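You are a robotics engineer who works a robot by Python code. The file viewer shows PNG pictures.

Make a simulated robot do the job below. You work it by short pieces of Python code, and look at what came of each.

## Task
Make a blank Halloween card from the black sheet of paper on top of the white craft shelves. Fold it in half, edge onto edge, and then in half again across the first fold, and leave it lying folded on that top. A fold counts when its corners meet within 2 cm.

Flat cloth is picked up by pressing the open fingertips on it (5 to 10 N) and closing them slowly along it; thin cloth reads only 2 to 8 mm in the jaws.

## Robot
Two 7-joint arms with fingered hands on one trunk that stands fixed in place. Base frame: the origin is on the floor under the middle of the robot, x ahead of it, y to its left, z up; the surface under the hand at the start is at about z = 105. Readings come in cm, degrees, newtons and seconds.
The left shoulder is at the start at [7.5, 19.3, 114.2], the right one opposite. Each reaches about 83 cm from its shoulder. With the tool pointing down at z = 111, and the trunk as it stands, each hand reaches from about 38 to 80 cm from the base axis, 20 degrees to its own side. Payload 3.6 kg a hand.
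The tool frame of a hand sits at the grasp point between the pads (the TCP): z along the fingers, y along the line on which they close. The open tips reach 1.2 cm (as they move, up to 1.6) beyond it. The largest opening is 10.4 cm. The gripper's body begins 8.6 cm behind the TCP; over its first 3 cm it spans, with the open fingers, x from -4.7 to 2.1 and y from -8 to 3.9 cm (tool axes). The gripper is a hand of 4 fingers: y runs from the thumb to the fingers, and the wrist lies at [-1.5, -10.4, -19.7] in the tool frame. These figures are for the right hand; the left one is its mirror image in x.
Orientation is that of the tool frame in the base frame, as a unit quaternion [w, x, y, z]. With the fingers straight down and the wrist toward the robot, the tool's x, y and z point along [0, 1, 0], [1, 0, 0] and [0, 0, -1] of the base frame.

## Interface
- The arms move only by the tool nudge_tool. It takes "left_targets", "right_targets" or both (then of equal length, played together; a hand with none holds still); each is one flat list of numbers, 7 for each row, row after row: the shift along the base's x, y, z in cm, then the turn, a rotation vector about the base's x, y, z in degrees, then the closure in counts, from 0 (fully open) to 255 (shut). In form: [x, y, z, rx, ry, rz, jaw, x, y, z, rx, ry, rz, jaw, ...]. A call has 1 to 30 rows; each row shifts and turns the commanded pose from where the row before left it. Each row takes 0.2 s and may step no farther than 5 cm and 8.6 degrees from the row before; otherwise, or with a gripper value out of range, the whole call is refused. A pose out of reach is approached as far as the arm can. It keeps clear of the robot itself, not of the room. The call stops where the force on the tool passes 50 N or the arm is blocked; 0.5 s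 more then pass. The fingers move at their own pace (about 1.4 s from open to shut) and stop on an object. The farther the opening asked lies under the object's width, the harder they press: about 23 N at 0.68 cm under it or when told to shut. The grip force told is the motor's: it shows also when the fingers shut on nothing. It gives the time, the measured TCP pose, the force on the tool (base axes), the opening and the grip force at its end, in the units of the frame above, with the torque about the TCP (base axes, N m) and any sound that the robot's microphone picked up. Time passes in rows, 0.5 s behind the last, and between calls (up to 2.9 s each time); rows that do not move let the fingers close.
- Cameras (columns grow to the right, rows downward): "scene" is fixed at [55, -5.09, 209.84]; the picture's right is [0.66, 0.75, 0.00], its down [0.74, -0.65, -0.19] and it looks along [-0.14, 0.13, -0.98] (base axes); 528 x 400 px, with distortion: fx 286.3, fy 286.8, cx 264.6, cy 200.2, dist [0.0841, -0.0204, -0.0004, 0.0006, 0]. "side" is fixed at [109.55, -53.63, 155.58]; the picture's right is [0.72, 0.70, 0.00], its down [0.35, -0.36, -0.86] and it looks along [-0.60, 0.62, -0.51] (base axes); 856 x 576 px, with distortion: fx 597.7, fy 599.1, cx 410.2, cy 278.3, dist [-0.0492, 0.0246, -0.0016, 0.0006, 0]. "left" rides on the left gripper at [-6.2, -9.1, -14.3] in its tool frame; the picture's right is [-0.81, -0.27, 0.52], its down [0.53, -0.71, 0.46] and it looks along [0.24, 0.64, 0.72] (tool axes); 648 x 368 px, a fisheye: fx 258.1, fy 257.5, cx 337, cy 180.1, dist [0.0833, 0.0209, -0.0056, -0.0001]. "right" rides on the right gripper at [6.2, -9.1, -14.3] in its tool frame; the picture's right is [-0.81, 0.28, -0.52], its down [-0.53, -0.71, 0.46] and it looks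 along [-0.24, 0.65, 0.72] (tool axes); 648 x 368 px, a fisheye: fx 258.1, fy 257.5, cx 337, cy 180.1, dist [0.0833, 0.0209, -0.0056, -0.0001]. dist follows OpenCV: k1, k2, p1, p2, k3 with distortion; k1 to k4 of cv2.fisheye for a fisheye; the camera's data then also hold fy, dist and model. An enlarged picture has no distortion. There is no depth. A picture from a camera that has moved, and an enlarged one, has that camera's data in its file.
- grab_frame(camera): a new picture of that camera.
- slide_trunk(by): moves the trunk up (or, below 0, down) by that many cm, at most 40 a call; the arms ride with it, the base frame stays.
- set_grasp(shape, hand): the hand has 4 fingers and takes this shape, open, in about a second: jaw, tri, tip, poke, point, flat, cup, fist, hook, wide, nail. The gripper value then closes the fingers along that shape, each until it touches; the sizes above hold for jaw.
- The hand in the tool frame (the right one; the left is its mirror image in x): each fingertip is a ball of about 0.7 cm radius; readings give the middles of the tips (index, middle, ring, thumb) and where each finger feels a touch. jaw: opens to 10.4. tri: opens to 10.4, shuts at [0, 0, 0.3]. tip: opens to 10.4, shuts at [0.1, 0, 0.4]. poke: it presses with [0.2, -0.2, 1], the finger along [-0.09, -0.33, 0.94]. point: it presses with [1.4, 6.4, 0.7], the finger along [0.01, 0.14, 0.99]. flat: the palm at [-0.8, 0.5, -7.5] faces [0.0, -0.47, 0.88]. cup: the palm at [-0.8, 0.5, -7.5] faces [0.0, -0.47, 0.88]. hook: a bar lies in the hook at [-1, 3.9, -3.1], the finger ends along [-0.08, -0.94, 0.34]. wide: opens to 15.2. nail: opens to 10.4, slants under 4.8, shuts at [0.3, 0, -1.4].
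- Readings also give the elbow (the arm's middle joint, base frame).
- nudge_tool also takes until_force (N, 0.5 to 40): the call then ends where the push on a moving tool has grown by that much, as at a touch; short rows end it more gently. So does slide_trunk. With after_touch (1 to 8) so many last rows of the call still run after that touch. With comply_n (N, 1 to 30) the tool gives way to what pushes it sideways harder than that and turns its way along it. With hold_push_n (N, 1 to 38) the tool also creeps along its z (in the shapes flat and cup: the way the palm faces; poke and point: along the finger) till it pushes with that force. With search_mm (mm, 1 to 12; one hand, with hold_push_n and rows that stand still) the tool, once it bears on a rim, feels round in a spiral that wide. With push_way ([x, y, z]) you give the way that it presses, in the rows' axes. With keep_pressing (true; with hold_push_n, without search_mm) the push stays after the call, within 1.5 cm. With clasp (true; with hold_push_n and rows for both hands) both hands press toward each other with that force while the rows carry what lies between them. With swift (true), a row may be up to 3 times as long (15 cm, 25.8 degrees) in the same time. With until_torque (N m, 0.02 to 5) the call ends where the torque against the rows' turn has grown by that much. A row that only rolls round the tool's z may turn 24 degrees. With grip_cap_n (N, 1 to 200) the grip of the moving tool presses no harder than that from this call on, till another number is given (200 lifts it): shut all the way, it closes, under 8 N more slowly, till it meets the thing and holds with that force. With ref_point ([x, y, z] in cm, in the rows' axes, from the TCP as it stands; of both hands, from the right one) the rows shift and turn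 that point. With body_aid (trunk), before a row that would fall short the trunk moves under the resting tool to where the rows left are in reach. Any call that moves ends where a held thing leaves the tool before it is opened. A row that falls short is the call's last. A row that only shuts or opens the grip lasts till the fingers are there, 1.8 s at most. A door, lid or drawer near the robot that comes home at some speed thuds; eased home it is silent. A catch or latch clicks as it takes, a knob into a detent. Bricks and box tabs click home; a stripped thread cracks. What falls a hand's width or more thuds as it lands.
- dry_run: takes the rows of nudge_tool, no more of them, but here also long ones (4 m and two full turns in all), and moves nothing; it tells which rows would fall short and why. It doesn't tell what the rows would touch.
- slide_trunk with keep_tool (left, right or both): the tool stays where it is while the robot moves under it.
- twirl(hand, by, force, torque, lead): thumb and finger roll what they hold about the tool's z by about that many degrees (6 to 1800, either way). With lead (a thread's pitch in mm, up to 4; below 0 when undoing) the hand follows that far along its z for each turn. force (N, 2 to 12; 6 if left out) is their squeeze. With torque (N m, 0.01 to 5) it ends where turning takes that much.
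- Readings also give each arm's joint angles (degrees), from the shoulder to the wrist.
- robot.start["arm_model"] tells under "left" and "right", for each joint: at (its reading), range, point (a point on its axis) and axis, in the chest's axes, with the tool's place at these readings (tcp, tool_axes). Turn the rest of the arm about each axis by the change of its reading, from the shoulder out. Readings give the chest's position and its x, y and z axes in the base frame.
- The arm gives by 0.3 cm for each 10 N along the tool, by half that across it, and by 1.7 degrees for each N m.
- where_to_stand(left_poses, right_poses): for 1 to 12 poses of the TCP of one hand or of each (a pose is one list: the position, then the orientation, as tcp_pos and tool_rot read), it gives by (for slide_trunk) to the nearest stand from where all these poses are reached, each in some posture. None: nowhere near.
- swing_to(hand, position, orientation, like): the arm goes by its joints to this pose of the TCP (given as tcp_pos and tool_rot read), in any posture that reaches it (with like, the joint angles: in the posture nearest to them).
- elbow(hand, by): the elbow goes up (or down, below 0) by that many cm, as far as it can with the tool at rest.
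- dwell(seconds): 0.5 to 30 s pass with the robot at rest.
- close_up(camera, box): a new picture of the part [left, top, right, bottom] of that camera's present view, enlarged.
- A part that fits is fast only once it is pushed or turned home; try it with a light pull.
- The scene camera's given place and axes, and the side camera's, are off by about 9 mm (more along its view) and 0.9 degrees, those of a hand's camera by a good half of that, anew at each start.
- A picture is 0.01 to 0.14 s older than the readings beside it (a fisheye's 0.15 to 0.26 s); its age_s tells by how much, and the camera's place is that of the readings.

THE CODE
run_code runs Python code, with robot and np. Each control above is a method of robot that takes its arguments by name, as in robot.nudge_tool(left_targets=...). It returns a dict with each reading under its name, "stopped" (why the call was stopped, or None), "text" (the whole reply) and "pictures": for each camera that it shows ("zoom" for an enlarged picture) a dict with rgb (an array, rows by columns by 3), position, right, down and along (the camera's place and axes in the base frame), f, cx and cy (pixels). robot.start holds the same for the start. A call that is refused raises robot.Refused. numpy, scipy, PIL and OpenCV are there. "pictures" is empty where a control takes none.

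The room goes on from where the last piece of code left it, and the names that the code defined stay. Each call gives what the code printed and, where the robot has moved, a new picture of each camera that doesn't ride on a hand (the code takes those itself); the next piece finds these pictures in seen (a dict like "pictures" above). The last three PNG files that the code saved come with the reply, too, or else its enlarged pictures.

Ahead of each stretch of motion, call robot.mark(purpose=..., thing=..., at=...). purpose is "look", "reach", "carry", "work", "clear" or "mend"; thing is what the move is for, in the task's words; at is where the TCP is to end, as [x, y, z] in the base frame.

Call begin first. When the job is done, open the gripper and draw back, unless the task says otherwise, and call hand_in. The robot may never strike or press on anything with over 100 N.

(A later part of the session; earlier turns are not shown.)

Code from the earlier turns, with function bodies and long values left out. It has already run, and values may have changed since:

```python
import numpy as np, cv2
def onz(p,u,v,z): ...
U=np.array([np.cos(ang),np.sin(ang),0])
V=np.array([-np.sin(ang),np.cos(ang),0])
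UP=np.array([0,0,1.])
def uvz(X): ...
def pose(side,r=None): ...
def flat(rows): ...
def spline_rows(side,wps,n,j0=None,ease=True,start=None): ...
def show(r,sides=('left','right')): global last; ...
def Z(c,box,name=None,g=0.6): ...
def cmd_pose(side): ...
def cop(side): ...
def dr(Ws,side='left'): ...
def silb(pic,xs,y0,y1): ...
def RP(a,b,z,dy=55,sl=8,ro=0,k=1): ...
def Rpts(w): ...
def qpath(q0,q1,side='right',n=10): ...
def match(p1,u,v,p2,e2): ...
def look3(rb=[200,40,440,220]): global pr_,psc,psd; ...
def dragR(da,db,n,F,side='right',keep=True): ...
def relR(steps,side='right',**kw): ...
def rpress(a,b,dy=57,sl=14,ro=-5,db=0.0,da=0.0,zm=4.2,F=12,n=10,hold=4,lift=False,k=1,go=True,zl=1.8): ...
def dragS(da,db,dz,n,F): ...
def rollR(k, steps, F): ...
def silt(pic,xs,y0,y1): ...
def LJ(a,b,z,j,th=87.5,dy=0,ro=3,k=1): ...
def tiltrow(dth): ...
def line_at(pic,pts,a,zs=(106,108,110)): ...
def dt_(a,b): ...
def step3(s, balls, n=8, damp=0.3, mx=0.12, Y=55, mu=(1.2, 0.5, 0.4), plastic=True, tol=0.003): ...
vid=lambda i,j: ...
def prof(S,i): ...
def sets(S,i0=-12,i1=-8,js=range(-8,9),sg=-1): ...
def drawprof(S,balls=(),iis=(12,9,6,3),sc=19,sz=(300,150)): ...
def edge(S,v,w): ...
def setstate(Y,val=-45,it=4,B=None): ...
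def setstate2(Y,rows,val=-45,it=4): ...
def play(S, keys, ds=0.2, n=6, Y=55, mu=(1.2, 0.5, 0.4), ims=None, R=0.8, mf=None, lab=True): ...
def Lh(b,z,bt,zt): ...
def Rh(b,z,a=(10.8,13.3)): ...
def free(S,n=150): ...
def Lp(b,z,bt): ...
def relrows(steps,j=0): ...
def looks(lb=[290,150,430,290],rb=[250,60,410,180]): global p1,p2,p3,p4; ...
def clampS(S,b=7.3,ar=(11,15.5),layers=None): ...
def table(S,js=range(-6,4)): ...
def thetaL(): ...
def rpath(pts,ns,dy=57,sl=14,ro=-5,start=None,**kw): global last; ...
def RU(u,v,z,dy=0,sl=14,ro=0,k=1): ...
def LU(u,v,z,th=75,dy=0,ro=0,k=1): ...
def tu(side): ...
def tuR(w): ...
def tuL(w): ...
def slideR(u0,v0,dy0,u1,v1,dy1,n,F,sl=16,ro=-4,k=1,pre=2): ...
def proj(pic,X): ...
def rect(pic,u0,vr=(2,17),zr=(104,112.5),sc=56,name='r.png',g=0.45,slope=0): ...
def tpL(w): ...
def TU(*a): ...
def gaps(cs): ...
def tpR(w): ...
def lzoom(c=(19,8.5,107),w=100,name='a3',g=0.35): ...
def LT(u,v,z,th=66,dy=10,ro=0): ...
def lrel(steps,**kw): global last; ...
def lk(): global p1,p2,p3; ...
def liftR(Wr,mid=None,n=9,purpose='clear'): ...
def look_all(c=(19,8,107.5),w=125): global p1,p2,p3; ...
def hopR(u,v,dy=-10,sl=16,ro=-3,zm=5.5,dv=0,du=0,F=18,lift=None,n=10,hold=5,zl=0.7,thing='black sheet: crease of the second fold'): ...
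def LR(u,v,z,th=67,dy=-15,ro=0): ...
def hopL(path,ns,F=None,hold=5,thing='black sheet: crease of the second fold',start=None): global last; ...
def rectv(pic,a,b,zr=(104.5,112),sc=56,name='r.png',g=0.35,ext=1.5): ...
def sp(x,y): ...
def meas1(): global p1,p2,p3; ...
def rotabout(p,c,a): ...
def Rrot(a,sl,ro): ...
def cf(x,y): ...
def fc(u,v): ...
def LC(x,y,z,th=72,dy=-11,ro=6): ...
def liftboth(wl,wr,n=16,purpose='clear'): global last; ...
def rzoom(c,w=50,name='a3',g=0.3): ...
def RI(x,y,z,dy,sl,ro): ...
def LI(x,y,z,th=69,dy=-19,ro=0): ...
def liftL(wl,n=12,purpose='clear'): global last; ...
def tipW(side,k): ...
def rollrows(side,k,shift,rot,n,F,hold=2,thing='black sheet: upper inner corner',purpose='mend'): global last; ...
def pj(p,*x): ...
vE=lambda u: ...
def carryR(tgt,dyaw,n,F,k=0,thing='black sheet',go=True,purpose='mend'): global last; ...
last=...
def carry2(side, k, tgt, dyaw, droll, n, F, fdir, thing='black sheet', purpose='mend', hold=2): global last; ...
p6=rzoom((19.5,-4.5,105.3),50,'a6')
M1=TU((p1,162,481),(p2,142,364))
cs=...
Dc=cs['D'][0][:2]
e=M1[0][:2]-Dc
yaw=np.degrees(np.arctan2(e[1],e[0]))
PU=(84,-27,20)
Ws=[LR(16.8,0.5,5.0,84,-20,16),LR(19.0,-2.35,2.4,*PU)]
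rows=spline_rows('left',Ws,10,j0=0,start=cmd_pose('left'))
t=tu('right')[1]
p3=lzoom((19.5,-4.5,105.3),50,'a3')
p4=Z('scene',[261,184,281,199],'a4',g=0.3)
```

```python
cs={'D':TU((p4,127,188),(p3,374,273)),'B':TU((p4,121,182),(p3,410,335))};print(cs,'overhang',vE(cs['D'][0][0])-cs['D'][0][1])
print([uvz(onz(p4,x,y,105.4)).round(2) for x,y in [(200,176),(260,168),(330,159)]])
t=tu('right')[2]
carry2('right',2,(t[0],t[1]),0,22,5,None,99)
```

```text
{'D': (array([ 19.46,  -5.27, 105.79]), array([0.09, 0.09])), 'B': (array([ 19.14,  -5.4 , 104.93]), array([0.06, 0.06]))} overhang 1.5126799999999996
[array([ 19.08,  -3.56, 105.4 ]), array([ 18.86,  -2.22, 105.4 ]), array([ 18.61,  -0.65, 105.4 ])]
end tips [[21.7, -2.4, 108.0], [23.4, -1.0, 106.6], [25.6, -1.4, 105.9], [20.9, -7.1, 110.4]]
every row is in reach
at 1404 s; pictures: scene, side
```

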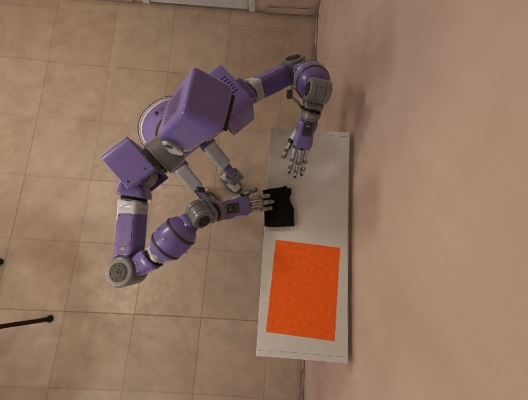

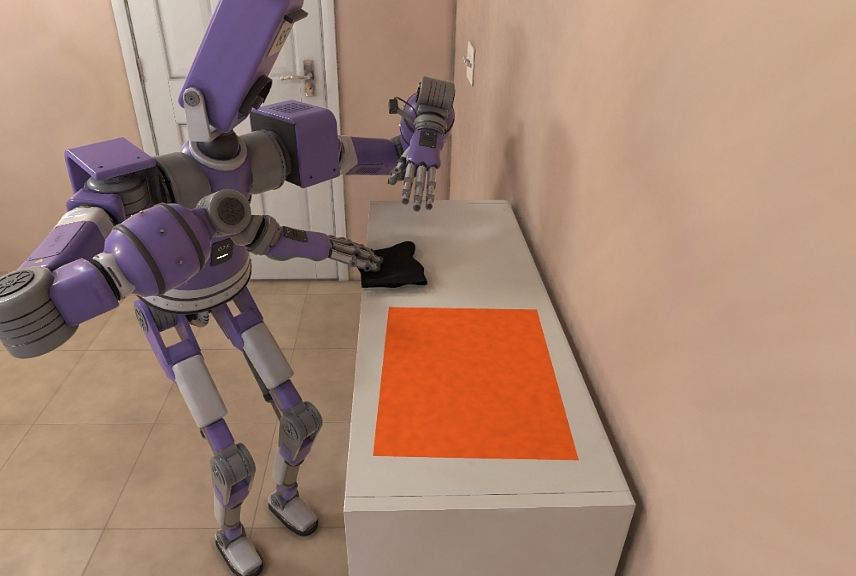

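```python
PU=(84,-27,20)
for ro in [20,5,-10,-16]:
    w=LR(20.0,-2.55,0.75,84,-27,ro);print(ro,tuL(w),tpL(w))
print(dr([LR(16.8,0.5,5.0,84,-20,16),LR(19.3,-2.5,2.3,*PU),LR(20.0,-2.55,0.75,*PU),LR(20.0,-2.55,0.6,84,-27,-16)]))
t=tu('right')[2]
r=carry2('right',2,(t[0]+0.2,t[1]),0,22,5,8,99,thing='black sheet: front edge at the shelf edge')
p3=lzoom((19.5,-4.5,105.3),50,'a3');p4=Z('scene',[261,184,281,199],'a4',g=0.3)
```

```text
20 [[17.9, -6.1, 107.2], [19.9, -4.8, 106.2], [20.0, -2.6, 105.8], [12.9, -6.1, 109.1]] {'wrist': [-0.2, 10.5, 117.1], 'cam': [-2.0, 1.5, 114.8], 'body': [15.0, 3.3, 109.6], 'thenar': [3.4, 0.6, 110.0]}
5 [[17.9, -6.4, 106.2], [19.9, -4.9, 105.6], [20.0, -2.6, 105.8], [12.9, -6.9, 108.0]] {'wrist': [-0.2, 7.1, 120.1], 'cam': [-2.0, -1.0, 115.6], 'body': [15.0, 2.2, 111.0], 'thenar': [3.4, -0.6, 110.6]}
-10 [[17.9, -6.4, 105.2], [19.9, -4.8, 105.0], [20.0, -2.6, 105.8], [12.9, -7.3, 106.8]] {'wrist': [-0.2, 3.1, 122.1], 'cam': [-2.0, -3.6, 115.6], 'body': [15.0, 0.7, 112.0], 'thenar': [3.4, -1.9, 111.0]}
-16 [[17.9, -6.3, 104.8], [19.9, -4.7, 104.8], [20.0, -2.6, 105.8], [12.9, -7.4, 106.3]] {'wrist': [-0.2, 1.3, 122.6], 'cam': [-2.0, -4.6, 115.5], 'body': [15.0, -0.0, 112.3], 'thenar': [3.4, -2.5, 111.0]}
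left hand would fall short: row 4 (row 4: joint 4 at its end (1 is at the shoulder); short by 0.2 cm and 7.0 degrees; the last pose is in reach with the trunk moved by -10.0 cm; with body_aid the robot looks for a place from which the rows are in reach)
end tips [[21.9, -2.4, 108.0], [23.6, -1.0, 106.6], [25.8, -1.4, 105.9], [21.1, -7.1, 110.4]]
every row is in reach
t 1406.2 stopped None
right tcp uvz [ 22.93 -11.37 102.52] F [1.3, -0.1, 10.0] T [0.52, -0.73, -0.16] gap 0.0 grip 0.2 q [105.4, 53.7, -70.8, 134.5, 91.2, -45.3, 32.1] elbow [ 47.4  -49.45 110.83]
   tips [[22.01, -2.6, 107.25], [23.52, -1.24, 105.69], [26.02, -1.18, 105.68], [21.21, -7.34, 109.62]]
  | left_mean force: [0.29, 0.28, -0.28]
  | right_mean force: [0.58, -0.95, 7.82]
  | right_still pressing with: 8
  | right joints allow a turn about the tool's z of: [180.0, -200.0]
  | chest position: [5.61, -0.08, 115.93]
cop [ 25.02  -2.39 105.05]
at 1406 s; pictures: scene, side, a3.png, a4.png
```

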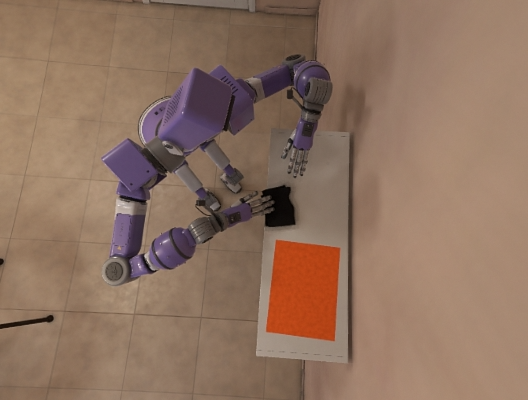

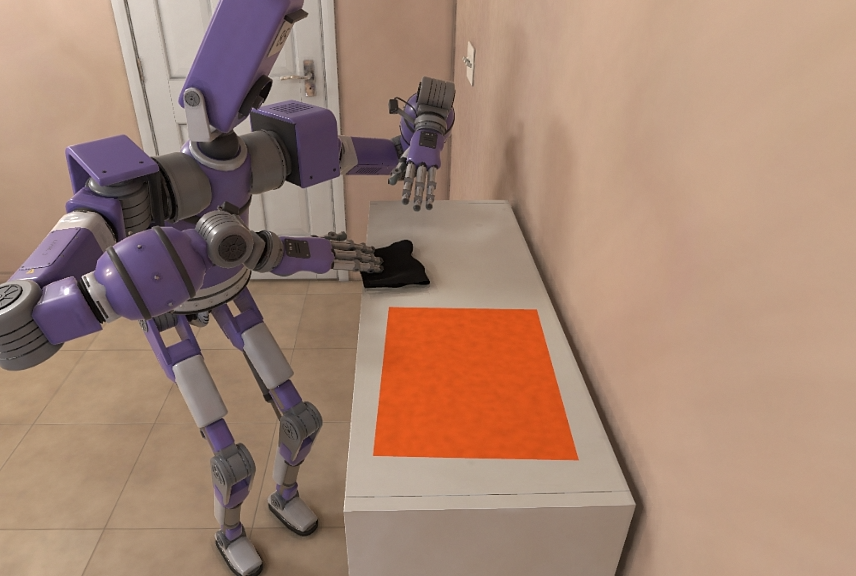

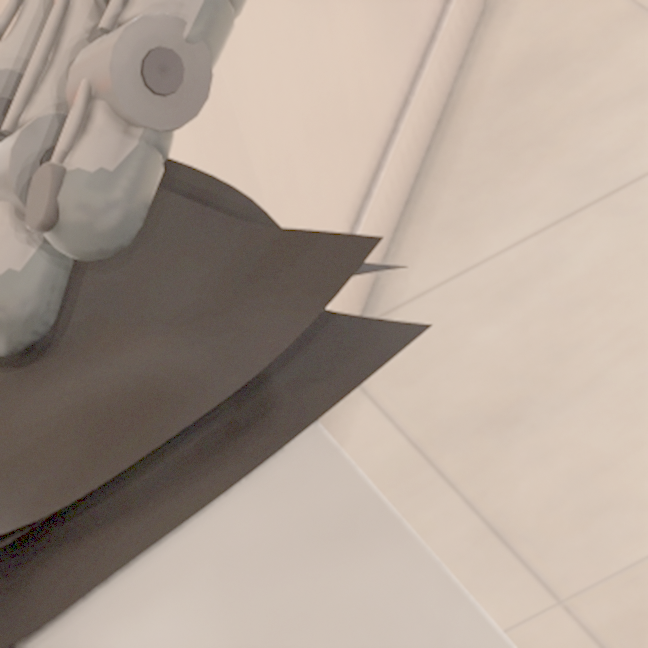

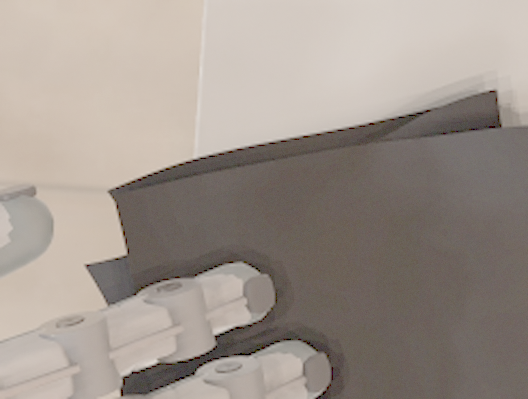

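```python
cs={'D':TU((p4,114,193),(p3,383,237)),'A':TU((p4,84,265),(p3,408,267)),'B':TU((p4,108,191),(p3,431,325))};print(cs)
e1=uvz(onz(p4,330,148,105.6));print(e1)
CO=cs['D'][0][:2].copy();CY=11.0
for dy,ro in [(48,-12),(36,-16)]:
    w=RI(1.55,2.55,0.8,dy,18,ro);print(tuR(w),[fc(*t[:2]) for t in tuR(w)])
PT=(84,-22,33)
wl=LC(0.7,6.4,0.8,*PT);print(tuL(wl),tpL(wl))
ok=hopL([LC(-0.8,7.2,4.0,84,-15,24),LC(0.6,6.4,2.3,*PT),wl],[5,3,3],F=6,hold=5,thing='black sheet: open edge')
p2=Z('scene',[255,172,314,232],'a2',g=0.45);p4=Z('scene',[261,184,281,199],'a4',g=0.3)
```

```text
{'D': (array([ 19.64,  -5.55, 106.07]), array([0.08, 0.08])), 'A': (array([ 21. ,  -6.2, 104.6]), array([0.08, 0.08])), 'B': (array([ 19.32,  -5.71, 104.78]), array([0.08, 0.08]))}
[ 18.41  -0.66 105.6 ]
[[20.7, -2.8, 105.8], [21.4, -0.2, 105.8], [23.3, 0.9, 106.7], [22.2, -7.7, 106.8]] [array([1.57, 2.5 ]), array([2.75, 4.92]), array([4.82, 5.63]), array([ 2.1, -2.6])]
[[20.7, -2.8, 105.8], [21.8, -0.4, 106.0], [23.9, 0.3, 107.0], [21.2, -8.0, 106.6]] [array([1.57, 2.5 ]), array([3.1 , 4.64]), array([5.3 , 4.93]), array([ 1.06, -2.7 ])]
[[17.4, -2.4, 108.1], [19.2, -1.3, 106.7], [19.1, 0.9, 105.8], [12.4, -2.4, 110.2]] {'wrist': [-1.7, 14.6, 114.9], 'cam': [-2.9, 5.2, 114.8], 'body': [13.7, 7.1, 108.4], 'thenar': [2.4, 3.7, 110.0]}
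None [0.3, 1.0, 0.3] [[17.7, -2.4, 108.2], [19.6, -1.1, 106.9], [19.5, 1.0, 105.9], [12.7, -2.3, 110.2]]
t 1410.5 stopped None
left tcp uvz [  9.45  -0.45 102.22] F [-0.6, -0.7, 3.9] T [-0.19, -0.3, -0.01] gap 0.0 grip 0.0 q [30.9, 63.8, 13.7, 124.6, 125.5, -77.7, -16.7] elbow [-26.38   5.45 102.02]
   tips [[17.58, -2.45, 107.82], [19.46, -1.13, 106.51], [19.46, 0.98, 105.63], [12.6, -2.37, 109.78]]
  | left_mean force: [-0.52, 0.1, 1.77]
  | left_still pressing with: 6
  | right_mean force: [0.72, 1.06, 8.49]
  | right_still pressing with: 8
  | left joints allow a turn about the tool's z of: [160.0, -220.0]
  | chest position: [5.58, -0.0, 116.22]
cop [ 18.43   0.52 105.05]
at 1410 s; pictures: scene, side, a2.png, a4.png
```

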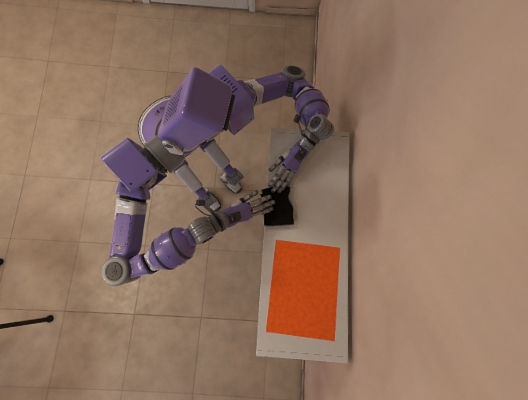

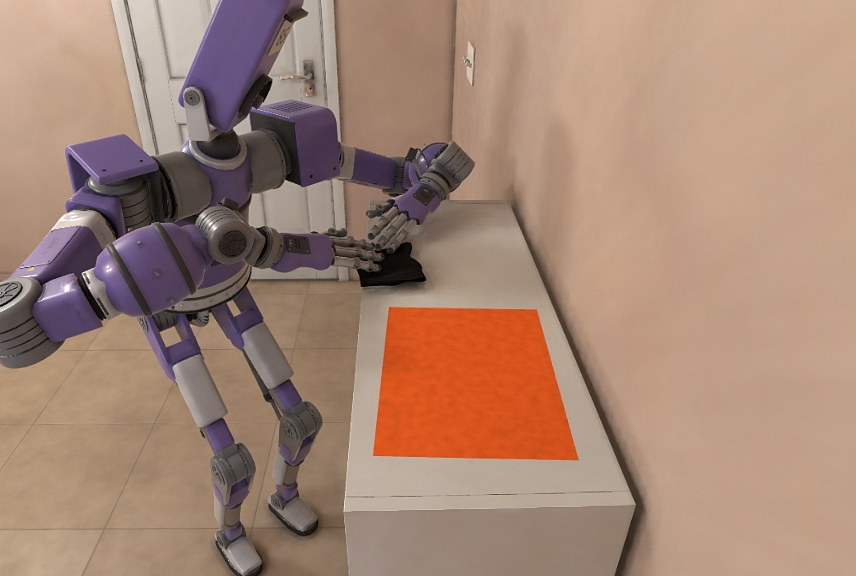

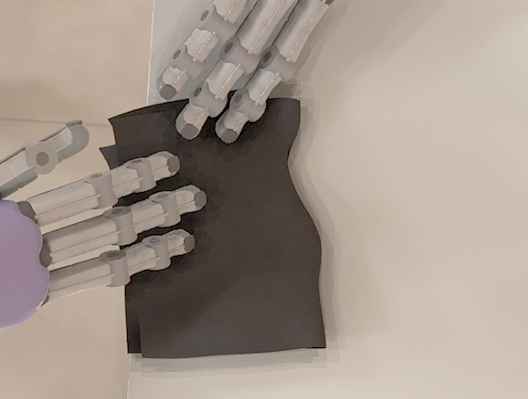

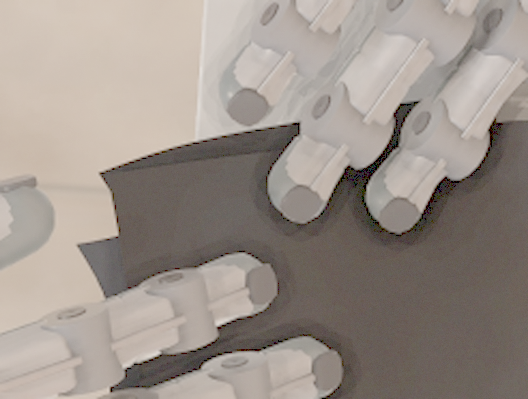

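```python
p,R=pose('right');st=cmd_pose('right')
Ws=[(p+UP*1.7+U*0.3,st[1],0),RU(21.9,-2.9,2.6,40,18,-5,0),RU(20.9,-2.9,1.9,48,18,-12,0),RU(20.75,-2.9,0.85,48,18,-12,0)]
rr=spline_rows('right',Ws,14,j0=0,start=st)
t=robot.dry_run(right_targets=flat(rr))['text'][:200].split('\n')[0];print(t)
if t.startswith('every'):
    robot.mark(purpose='mend',thing='black sheet: loose corner',at=Ws[-1][0].round(1).tolist())
    r=robot.nudge_tool(right_targets=flat(rr));last={**last,**r};print(r['stopped'],r['right_contact_force'],r['left_contact_force'])
    r=robot.nudge_tool(right_targets=[0]*7*5,hold_push_n=10,push_way=[0,0,-1],keep_pressing=True);show(r,('right',));print('cop',uvz(cop('right')),tu('left'))
    p2=Z('scene',[255,172,314,232],'a2',g=0.45);p4=Z('scene',[261,184,281,199],'a4',g=0.3)
```

```text
every row is in reach
None [0.5, -0.3, 0.5] [-0.2, -2.1, 6.1]
t 1415.3 stopped None
right tcp uvz [ 29.11  -7.17 101.7 ] F [-0.2, -0.4, 7.2] T [0.71, 0.22, 0.0] gap 0.0 grip 0.0 q [107.5, 42.5, -67.2, 117.4, 101.3, -61.0, -31.1] elbow [ 47.48 -43.11 111.11]
   tips [[20.82, -2.83, 105.76], [21.39, -0.4, 105.66], [23.52, 0.56, 106.28], [22.27, -8.03, 106.41]]
  | left_mean force: [0.28, -0.23, 6.97]
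  | left_still pressing with: 6
  | right_mean force: [0.03, -1.47, 5.0]
  | right_still pressing with: 10
  | right joints allow a turn about the tool's z of: [160.0, -170.0]
  | chest position: [5.6, -0.06, 116.08]
cop [ 20.23  -2.2  105.05] [[17.6, -2.4, 108.0], [19.5, -1.0, 106.7], [19.4, 1.1, 105.8], [12.6, -2.3, 109.9]]
at 1415 s; pictures: scene, side, a2.png, a4.png
```

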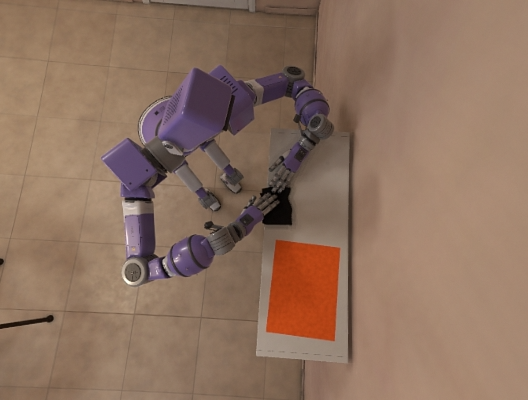

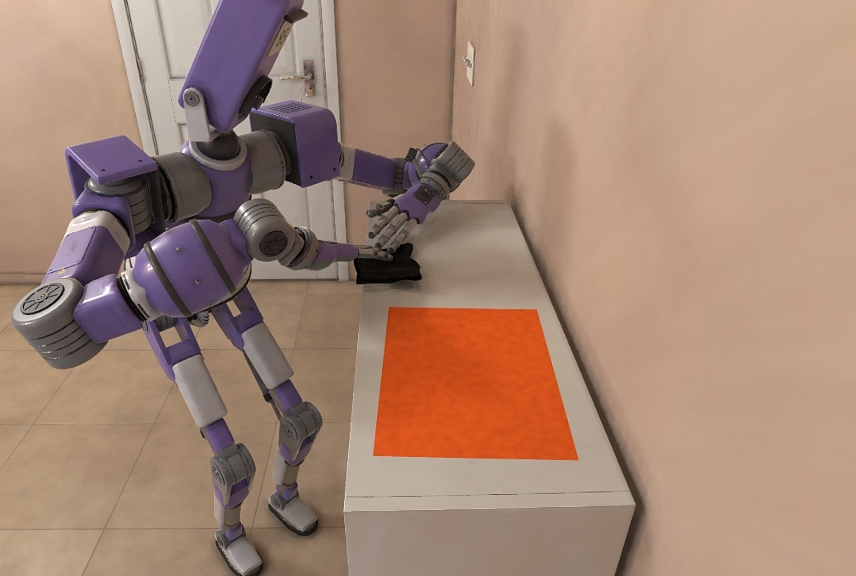

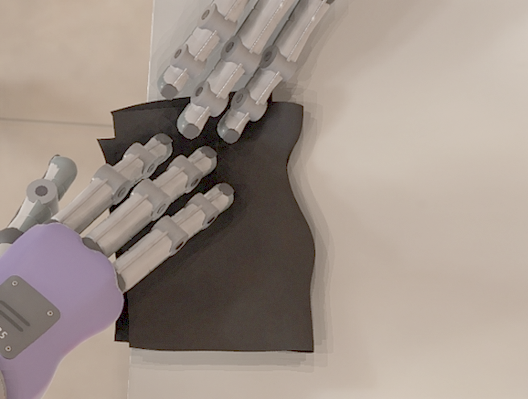

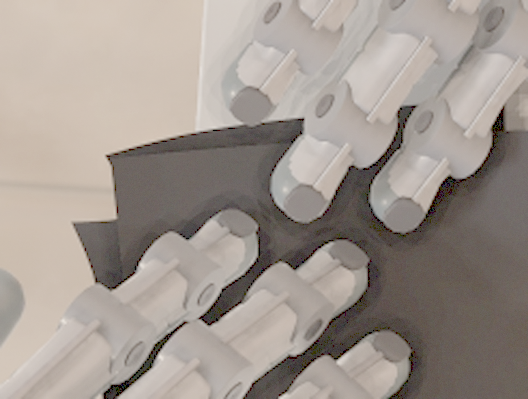

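```python
PU=(86,-33,20)
pl,Rl=pose('left');stl=cmd_pose('left')
Ws=[(pl+UP*1.8-U*0.4,stl[1],0),LR(17.8,-2.0,3.6,85,-28,26),LR(18.9,-5.2,2.2,*PU)]
wend=LR(19.5,-4.9,-0.7,*PU);print(tuL(wend),tpL(wend),dr(Ws+[wend]))
rl=spline_rows('left',Ws,11,j0=0,start=stl)
t=robot.dry_run(left_targets=flat(rl))['text'][:200].split('\n')[0];print(t)
if t.startswith('every'):
    robot.mark(purpose='mend',thing='black sheet: loose corner',at=Ws[-1][0].round(1).tolist())
    r=robot.nudge_tool(left_targets=flat(rl));last={**last,**r};print(r['stopped'],tu('left'),tu('right'))
    t=tu('right')[0]
    r=carry2('right',0,(t[0]+0.1,t[1]+0.3),0,-6,3,16,138,thing='black sheet: front edge to the shelf edge',hold=3)
    p4=Z('scene',[257,182,281,200],'a4',g=0.3);p6=rzoom((19.5,-4.5,105.5),70,'a6');print(tu('left'))
```

```text
[[17.0, -8.3, 105.6], [19.1, -7.2, 104.7], [19.5, -4.9, 104.3], [12.0, -7.8, 107.5]] {'wrist': [0.8, 10.1, 115.8], 'cam': [-2.0, 1.3, 113.3], 'body': [15.1, 1.4, 108.2], 'thenar': [3.3, -0.1, 108.5]} every row is in reach
every row is in reach
None [[16.4, -8.6, 108.5], [18.5, -7.4, 107.5], [19.0, -5.1, 107.1], [11.4, -8.1, 110.5]] [[20.8, -2.7, 105.8], [21.4, -0.4, 105.7], [23.5, 0.7, 106.6], [22.3, -7.9, 106.6]]
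end tips [[20.9, -2.5, 105.7], [21.6, -0.0, 106.0], [23.5, 1.0, 107.0], [22.3, -7.6, 106.4]]
every row is in reach
t 1419.8 stopped None
right tcp uvz [ 29.13  -6.39 101.73] F [-1.0, -2.3, 15.0] T [1.35, 0.48, 0.21] gap 0.0 grip 0.2 q [106.0, 43.9, -66.7, 120.1, 96.9, -57.1, -32.5] elbow [ 48.05 -43.99 110.65]
   tips [[20.63, -2.39, 105.75], [21.28, -0.11, 105.73], [23.33, 0.87, 106.79], [22.1, -7.7, 106.04]]
  | left_mean force: [0.26, -0.05, 0.16]
  | right_mean force: [-1.53, -1.38, 13.93]
  | right_still pressing with: 16
  | right joints allow a turn about the tool's z of: [160.0, -170.0]
  | chest position: [5.58, -0.06, 116.09]
cop [ 20.85  -2.47 105.05]
[[16.4, -8.7, 108.5], [18.5, -7.5, 107.5], [18.9, -5.1, 107.1], [11.4, -8.1, 110.5]]
at 1420 s; pictures: scene, side, a4.png, a6.png
```

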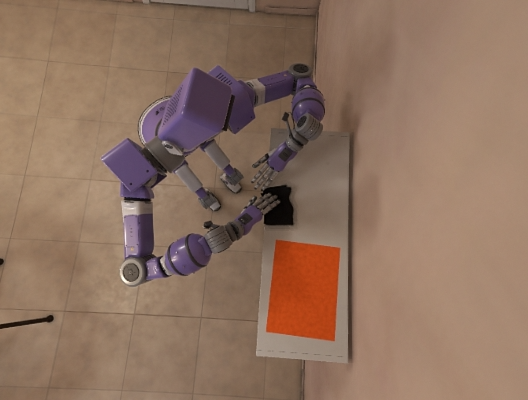

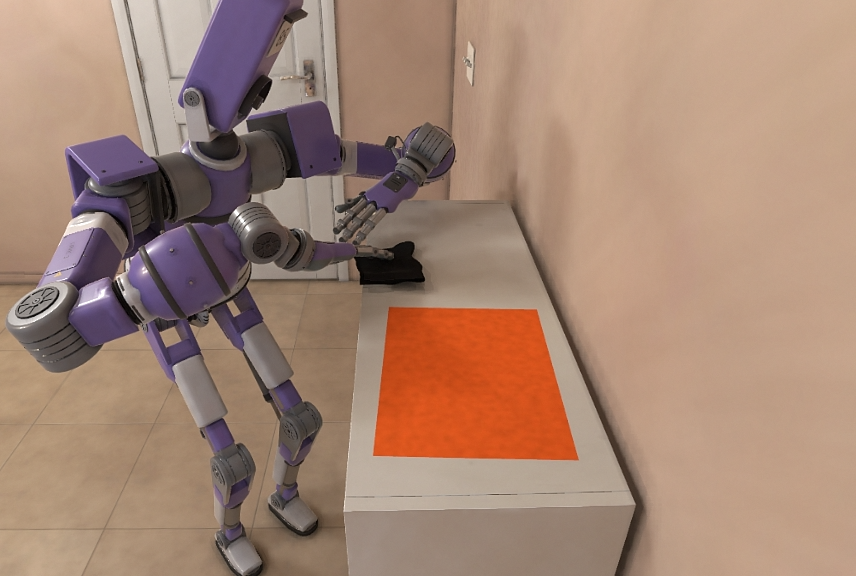

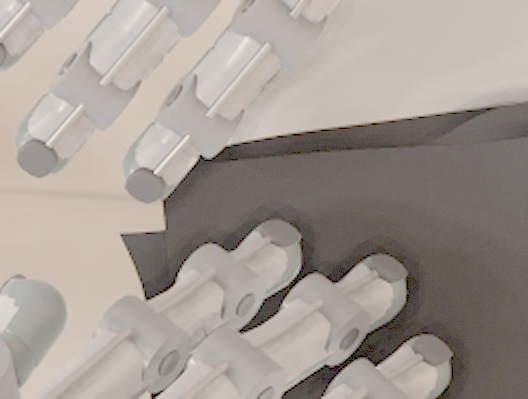

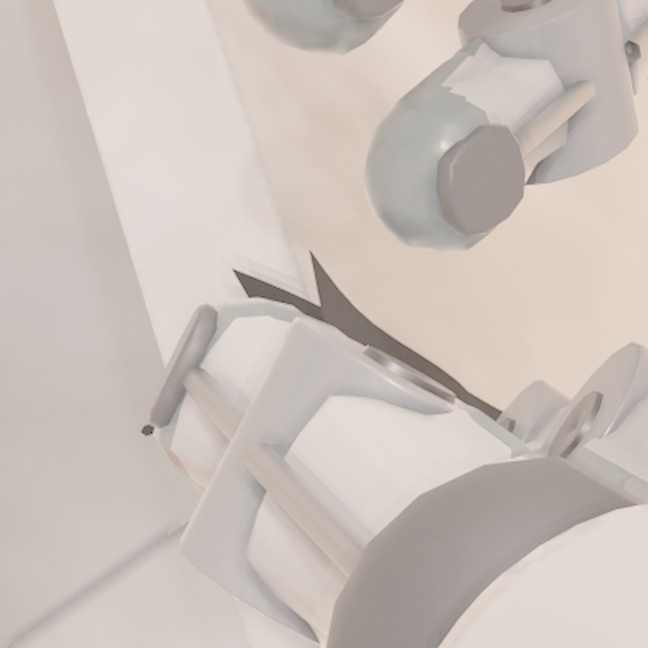

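```python
print([uvz(onz(p4,x,y,105.35)).round(2) for x,y in [(164,204),(165,231),(250,158)]],'A',uvz(onz(p4,120,233,104.9)).round(2),'ball',uvz(onz(p4,148,177,107.1)).round(2),vE(19.5))
print('D',uvz(onz(p6,310,250,105.5)),'B',uvz(onz(p6,232,268,105.0)))
Dref=p6
```

```text
[array([ 19.56,  -5.09, 105.35]), array([ 20.18,  -5.06, 105.35]), array([ 18.45,  -3.19, 105.35])] A [ 20.16  -6.07 104.9 ] ball [ 19.34  -5.44 107.1 ] -3.759
D [ 18.06  -3.94 105.5 ] B [ 18.37  -4.78 105.  ]
at 1420 s; pictures: none, as the robot has not moved
```

```python
def pushL(tg,n,uf=14,thing='black sheet: loose corner'):
    global last
    t0=np.array(uvz(tipW('left',2)));d=np.array(tg)-t0;m=max(1,n//2)
    rows=[list((U*d[0]+V*d[1])/m*(i<m)+UP*d[2]/n)+[0,0,0,0] for i in range(n)]+[[0]*7]*3
    robot.mark(purpose='mend',thing=thing,at=(pose('left')[0]+U*d[0]+V*d[1]+UP*d[2]).round(1).tolist())
    r=robot.nudge_tool(left_targets=flat(rows),until_force=uf);last={**last,**r}
    print(r['stopped'],'L',uvz(tipW('left',2)),r.get('left_mean force'),r['left_contact_force'],'cop',uvz(cop('left')),r.get('left_touch'),'R',tu('right'),r['right_contact_force'])
pushL((19.3,-4.8,104.95),6,12)
p4=Z('scene',[257,182,281,200],'a4',g=0.3);p6=rzoom((19.5,-4.5,105.5),70,'a6');p1=Z('side',[335,228,395,290],'a1',g=0.4)
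```

```text
None L [ 19.5   -4.91 105.55] [-0.35, 1.41, 4.27] [0.2, -0.5, 4.6] cop [ 20.48  -5.65 105.05] None R [[20.8, -2.5, 105.7], [21.4, -0.2, 105.9], [23.4, 0.8, 106.9], [22.1, -7.7, 106.1]] [-1.2, -0.9, 17.0]
at 1422 s; pictures: scene, side, a4.png, a6.png, a1.png
```

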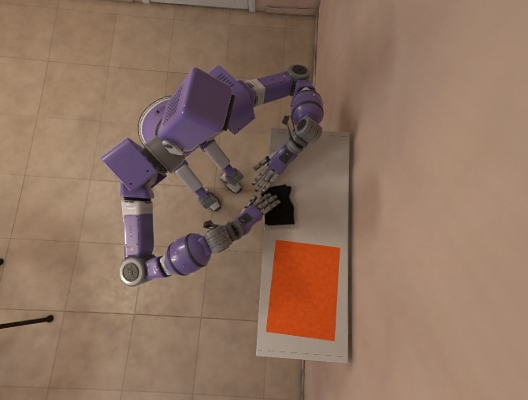

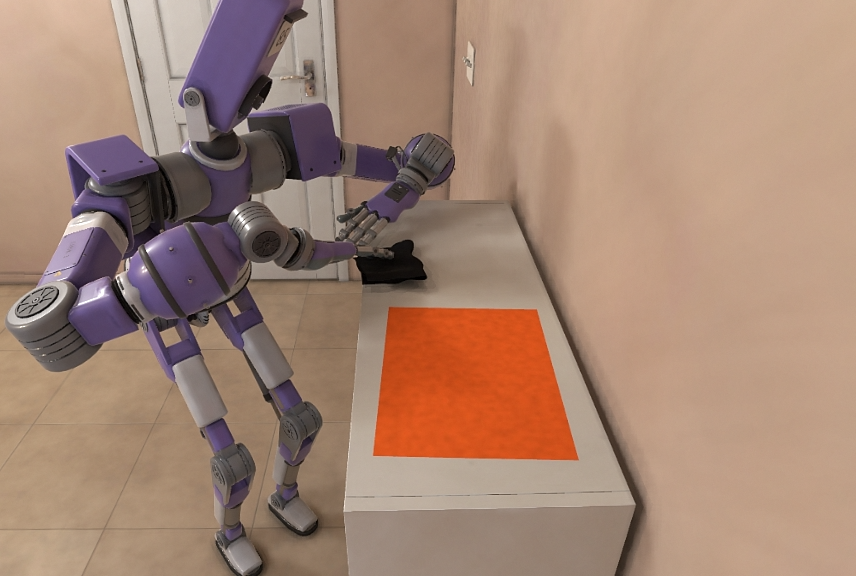

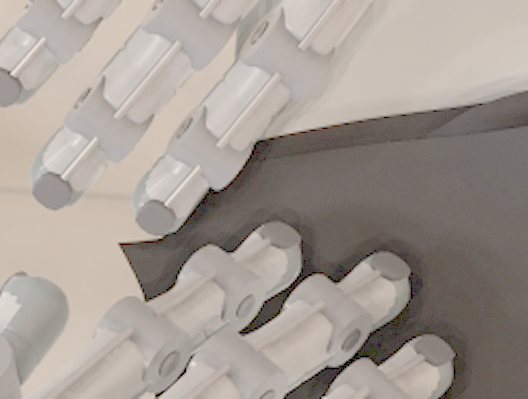

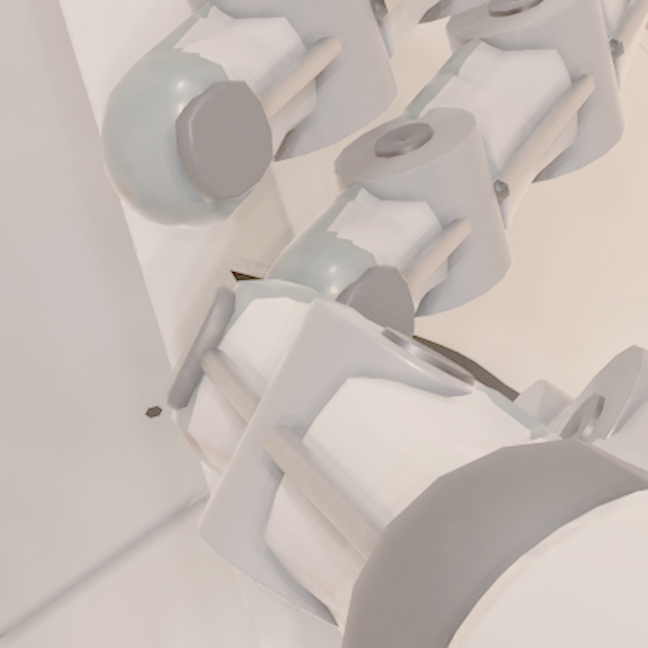

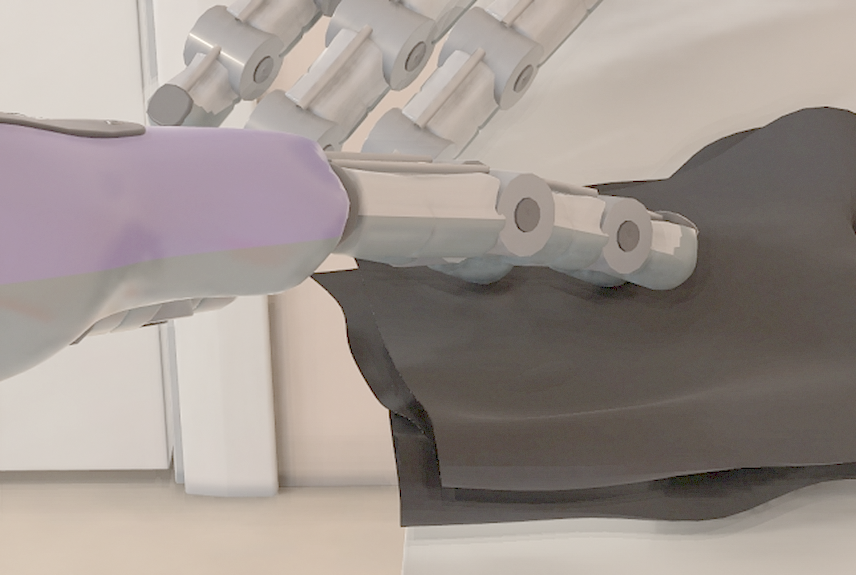

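```python
print('A',TU((p1,311,273),(p4,119,243)))
p2=Z('scene',[255,172,314,232],'a2',g=0.45)
p5=Z('side',[350,248,374,268],'a5',g=0.35)
print(last['left_fingertips'],last['text'][:900])
```

```text
A (array([ 20.42,  -6.06, 105.06]), array([0.02, 0.02]))
[[-1.25, 9.68, -2.48], [1.14, 10.67, -1.97], [3.24, 9.89, -2.62], [-4.06, 5.69, -4.68]] time: 1422.2
left_tcp_pos: [30.7, 16.51, 101.65]
left_tool_rot: [0.144, 0.972, 0.129, -0.132]
left_contact_force: [0.2, -0.5, 4.6]
left_mean force: [-0.35, 1.41, 4.27]
left_ft_torque: [-0.39, -0.3, 0.02]
left_finger_gap: 0.0
left_grip_force: 0.1
left_shape: flat
left_fingertips: [[-1.25, 9.68, -2.48], [1.14, 10.67, -1.97], [3.24, 9.89, -2.62], [-4.06, 5.69, -4.68]]
left_joint angles: [41.3, 67.7, 4.2, 132.8, 121.6, -77.0, -20.8]
left_elbow: [12.65, 48.53, 104.02]
right_tcp_pos: [43.2, 1.19, 101.81]
right_tool_rot: [0.138, -0.077, 0.982, 0.107]
right_contact_force: [-1.2, -0.9, 17.0]
right_mean force: [-1.02, -0.79, 17.1]
right_still pressing with: 16
right_ft_torque: [1.55, 0.58, 0.16]
right_finger_gap: 0.0
right_grip_force: 0.0
right_shape: flat
right_fingertips: [[1.15, 9.64, -2.54], [-1.0, 10.53, -1.91], [-3.27, 9.76, -2.45], [4.01, 5.6, -4.71]]
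right_joint angles: [106.0, 44.0, -66.6
at 1422 s; pictures: a2.png, a5.png
```

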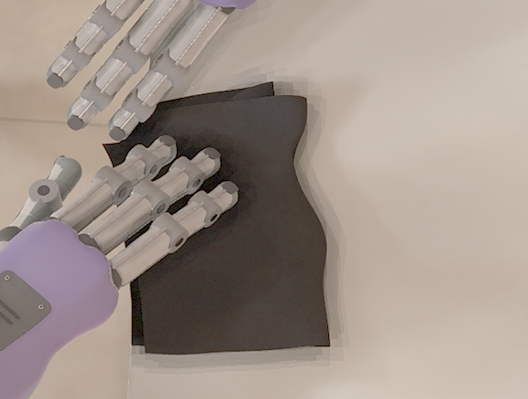

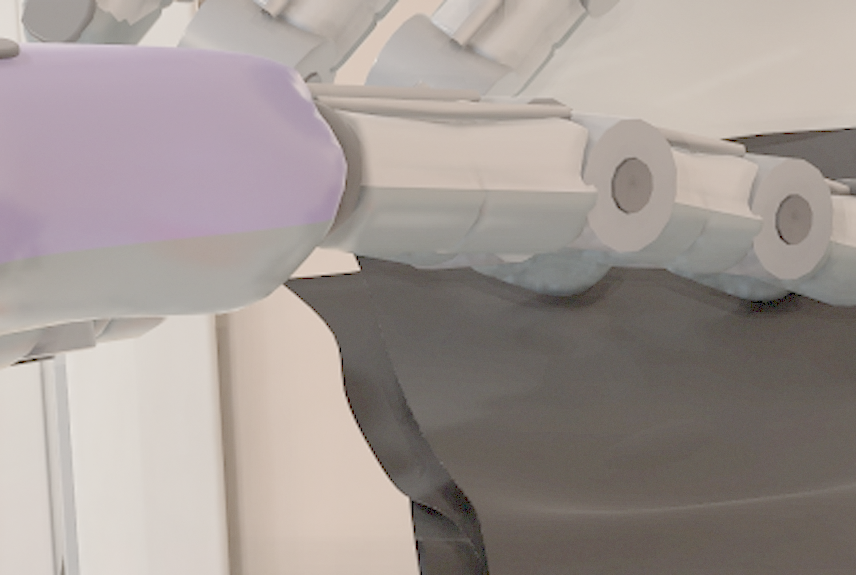

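```python
pl,Rl=pose('left');stl=cmd_pose('left')
VW=LU(13.5,18,6.5,80,10)
Ws=[(pl+UP*2.2-U*0.4,stl[1],0),LR(16.5,-2.5,5.5,85,-25,18),LU(14,8,7,82,-3,12),VW]
rl=spline_rows('left',Ws,16,j0=0,start=stl)
t=robot.dry_run(left_targets=flat(rl))['text'][:200].split('\n')[0];print(t)
if t.startswith('every'):
    robot.mark(purpose='clear',thing='black sheet',at=VW[0].round(1).tolist())
    r=robot.nudge_tool(left_targets=flat(rl));last={**last,**r};print(r['stopped'],tu('left'),tu('right'))
    r=carry2('right',0,(20.0,7.6),-8,7,12,6,138,thing='black sheet: back onto the top',hold=2)
    meas1();p3=lzoom((18.5,5.5,105.6),60,'a3')
```

```text
every row is in reach
None [[12.9, 15.7, 112.0], [13.5, 18.2, 111.6], [12.1, 20.2, 111.9], [9.2, 12.1, 113.5]] [[20.6, -2.6, 105.6], [21.3, -0.2, 105.9], [23.3, 0.9, 106.9], [22.0, -7.7, 106.2]]
end tips [[20.0, 7.7, 105.6], [21.1, 10.0, 105.6], [23.2, 10.8, 106.3], [20.8, 2.5, 106.5]]
every row is in reach
t 1429.1 stopped None
right tcp uvz [ 27.75   2.26 101.88] F [0.5, -0.2, 3.5] T [0.29, 0.07, -0.01] gap 9.61 grip 0.0 q [110.6, 26.3, -70.1, 102.5, 91.4, -60.5, -21.1] elbow [ 45.88 -34.58 111.41]
   tips [[20.24, 7.6, 105.67], [21.13, 10.07, 105.64], [23.32, 10.77, 106.35], [20.92, 2.43, 106.67]]
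  | left_mean force: [-0.02, -0.22, -0.1]
  | right_mean force: [-0.14, 0.12, 3.44]
  | right_still pressing with: 6
  | right joints allow a turn about the tool's z of: [180.0, -150.0]
  | chest position: [5.62, -0.01, 116.03]
cop [ 21.12   7.17 105.05]
at 1429 s; pictures: scene, side, a1.png, a2.png, a3.png
```

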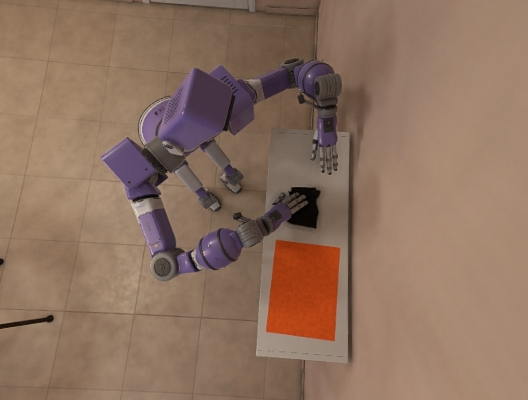

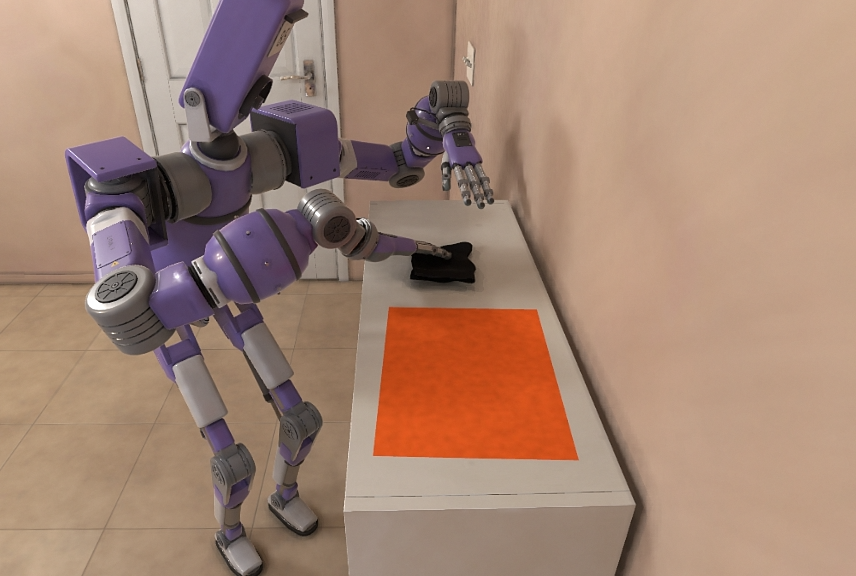

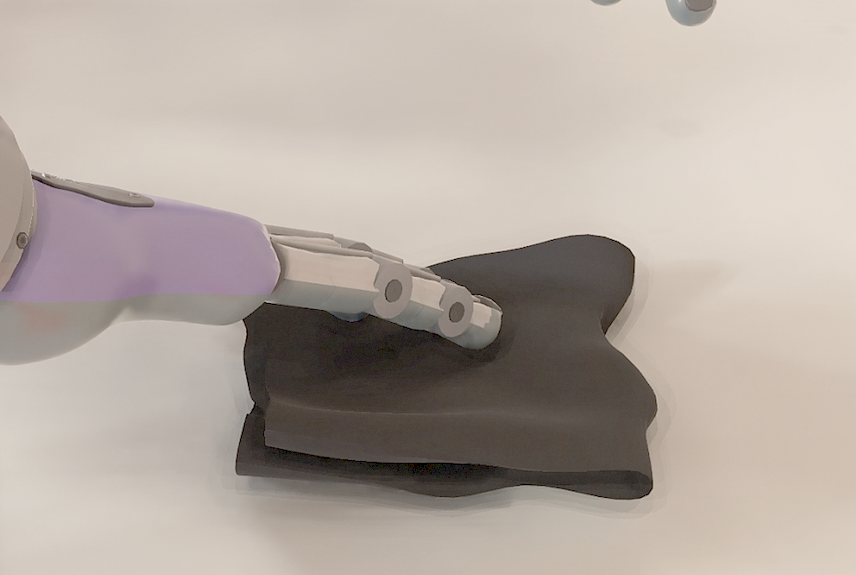

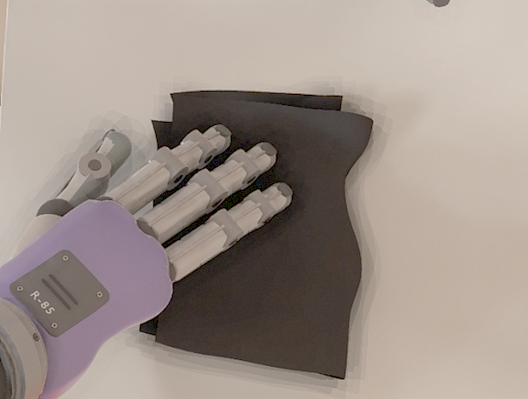

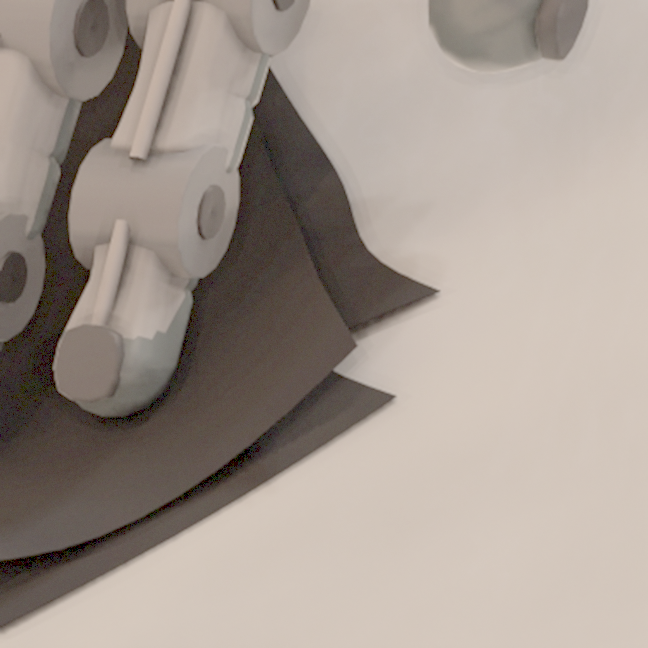

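```python
def softliftR(Wr,n=11,purpose='clear'):
    global last
    p,R=pose('right');st=cmd_pose('right');dz=p[2]-st[0][2]
    rows=[[0,0,max(dz,0)/2+0.1,0,0,0,0]]*2+[[0,0,0.3,0,0,0,0],[0,0,0.45,0,0,0,0],[0,0,0.6,0,0,0,0]]
    s2=(st[0]+UP*sum(r[2] for r in rows),st[1])
    rows+=spline_rows('right',[(s2[0]+UP*2.8,st[1],0),Wr],n,j0=0,start=s2)
    t=robot.dry_run(right_targets=flat(rows))['text'][:60].split('\n')[0];print(t)
    if not t.startswith('every'): return
    robot.mark(purpose=purpose,thing='black sheet',at=Wr[0].round(1).tolist())
    r=robot.nudge_tool(right_targets=flat(rows));last={**last,**r};print(r['stopped'],tu('right'))
softliftR(RU(29,0.5,9,0,16,-3))
meas1();p3=lzoom((18.8,5,106),50,'a3');p4=rzoom((19,4.8,106.2),44,'a4')
```

```text
every row is in reach
None [[26.8, -0.7, 114.4], [29.0, 0.5, 114.1], [31.3, -0.4, 114.5], [24.0, -5.0, 115.5]]
at 1433 s; pictures: scene, side, a2.png, a3.png, a4.png
```

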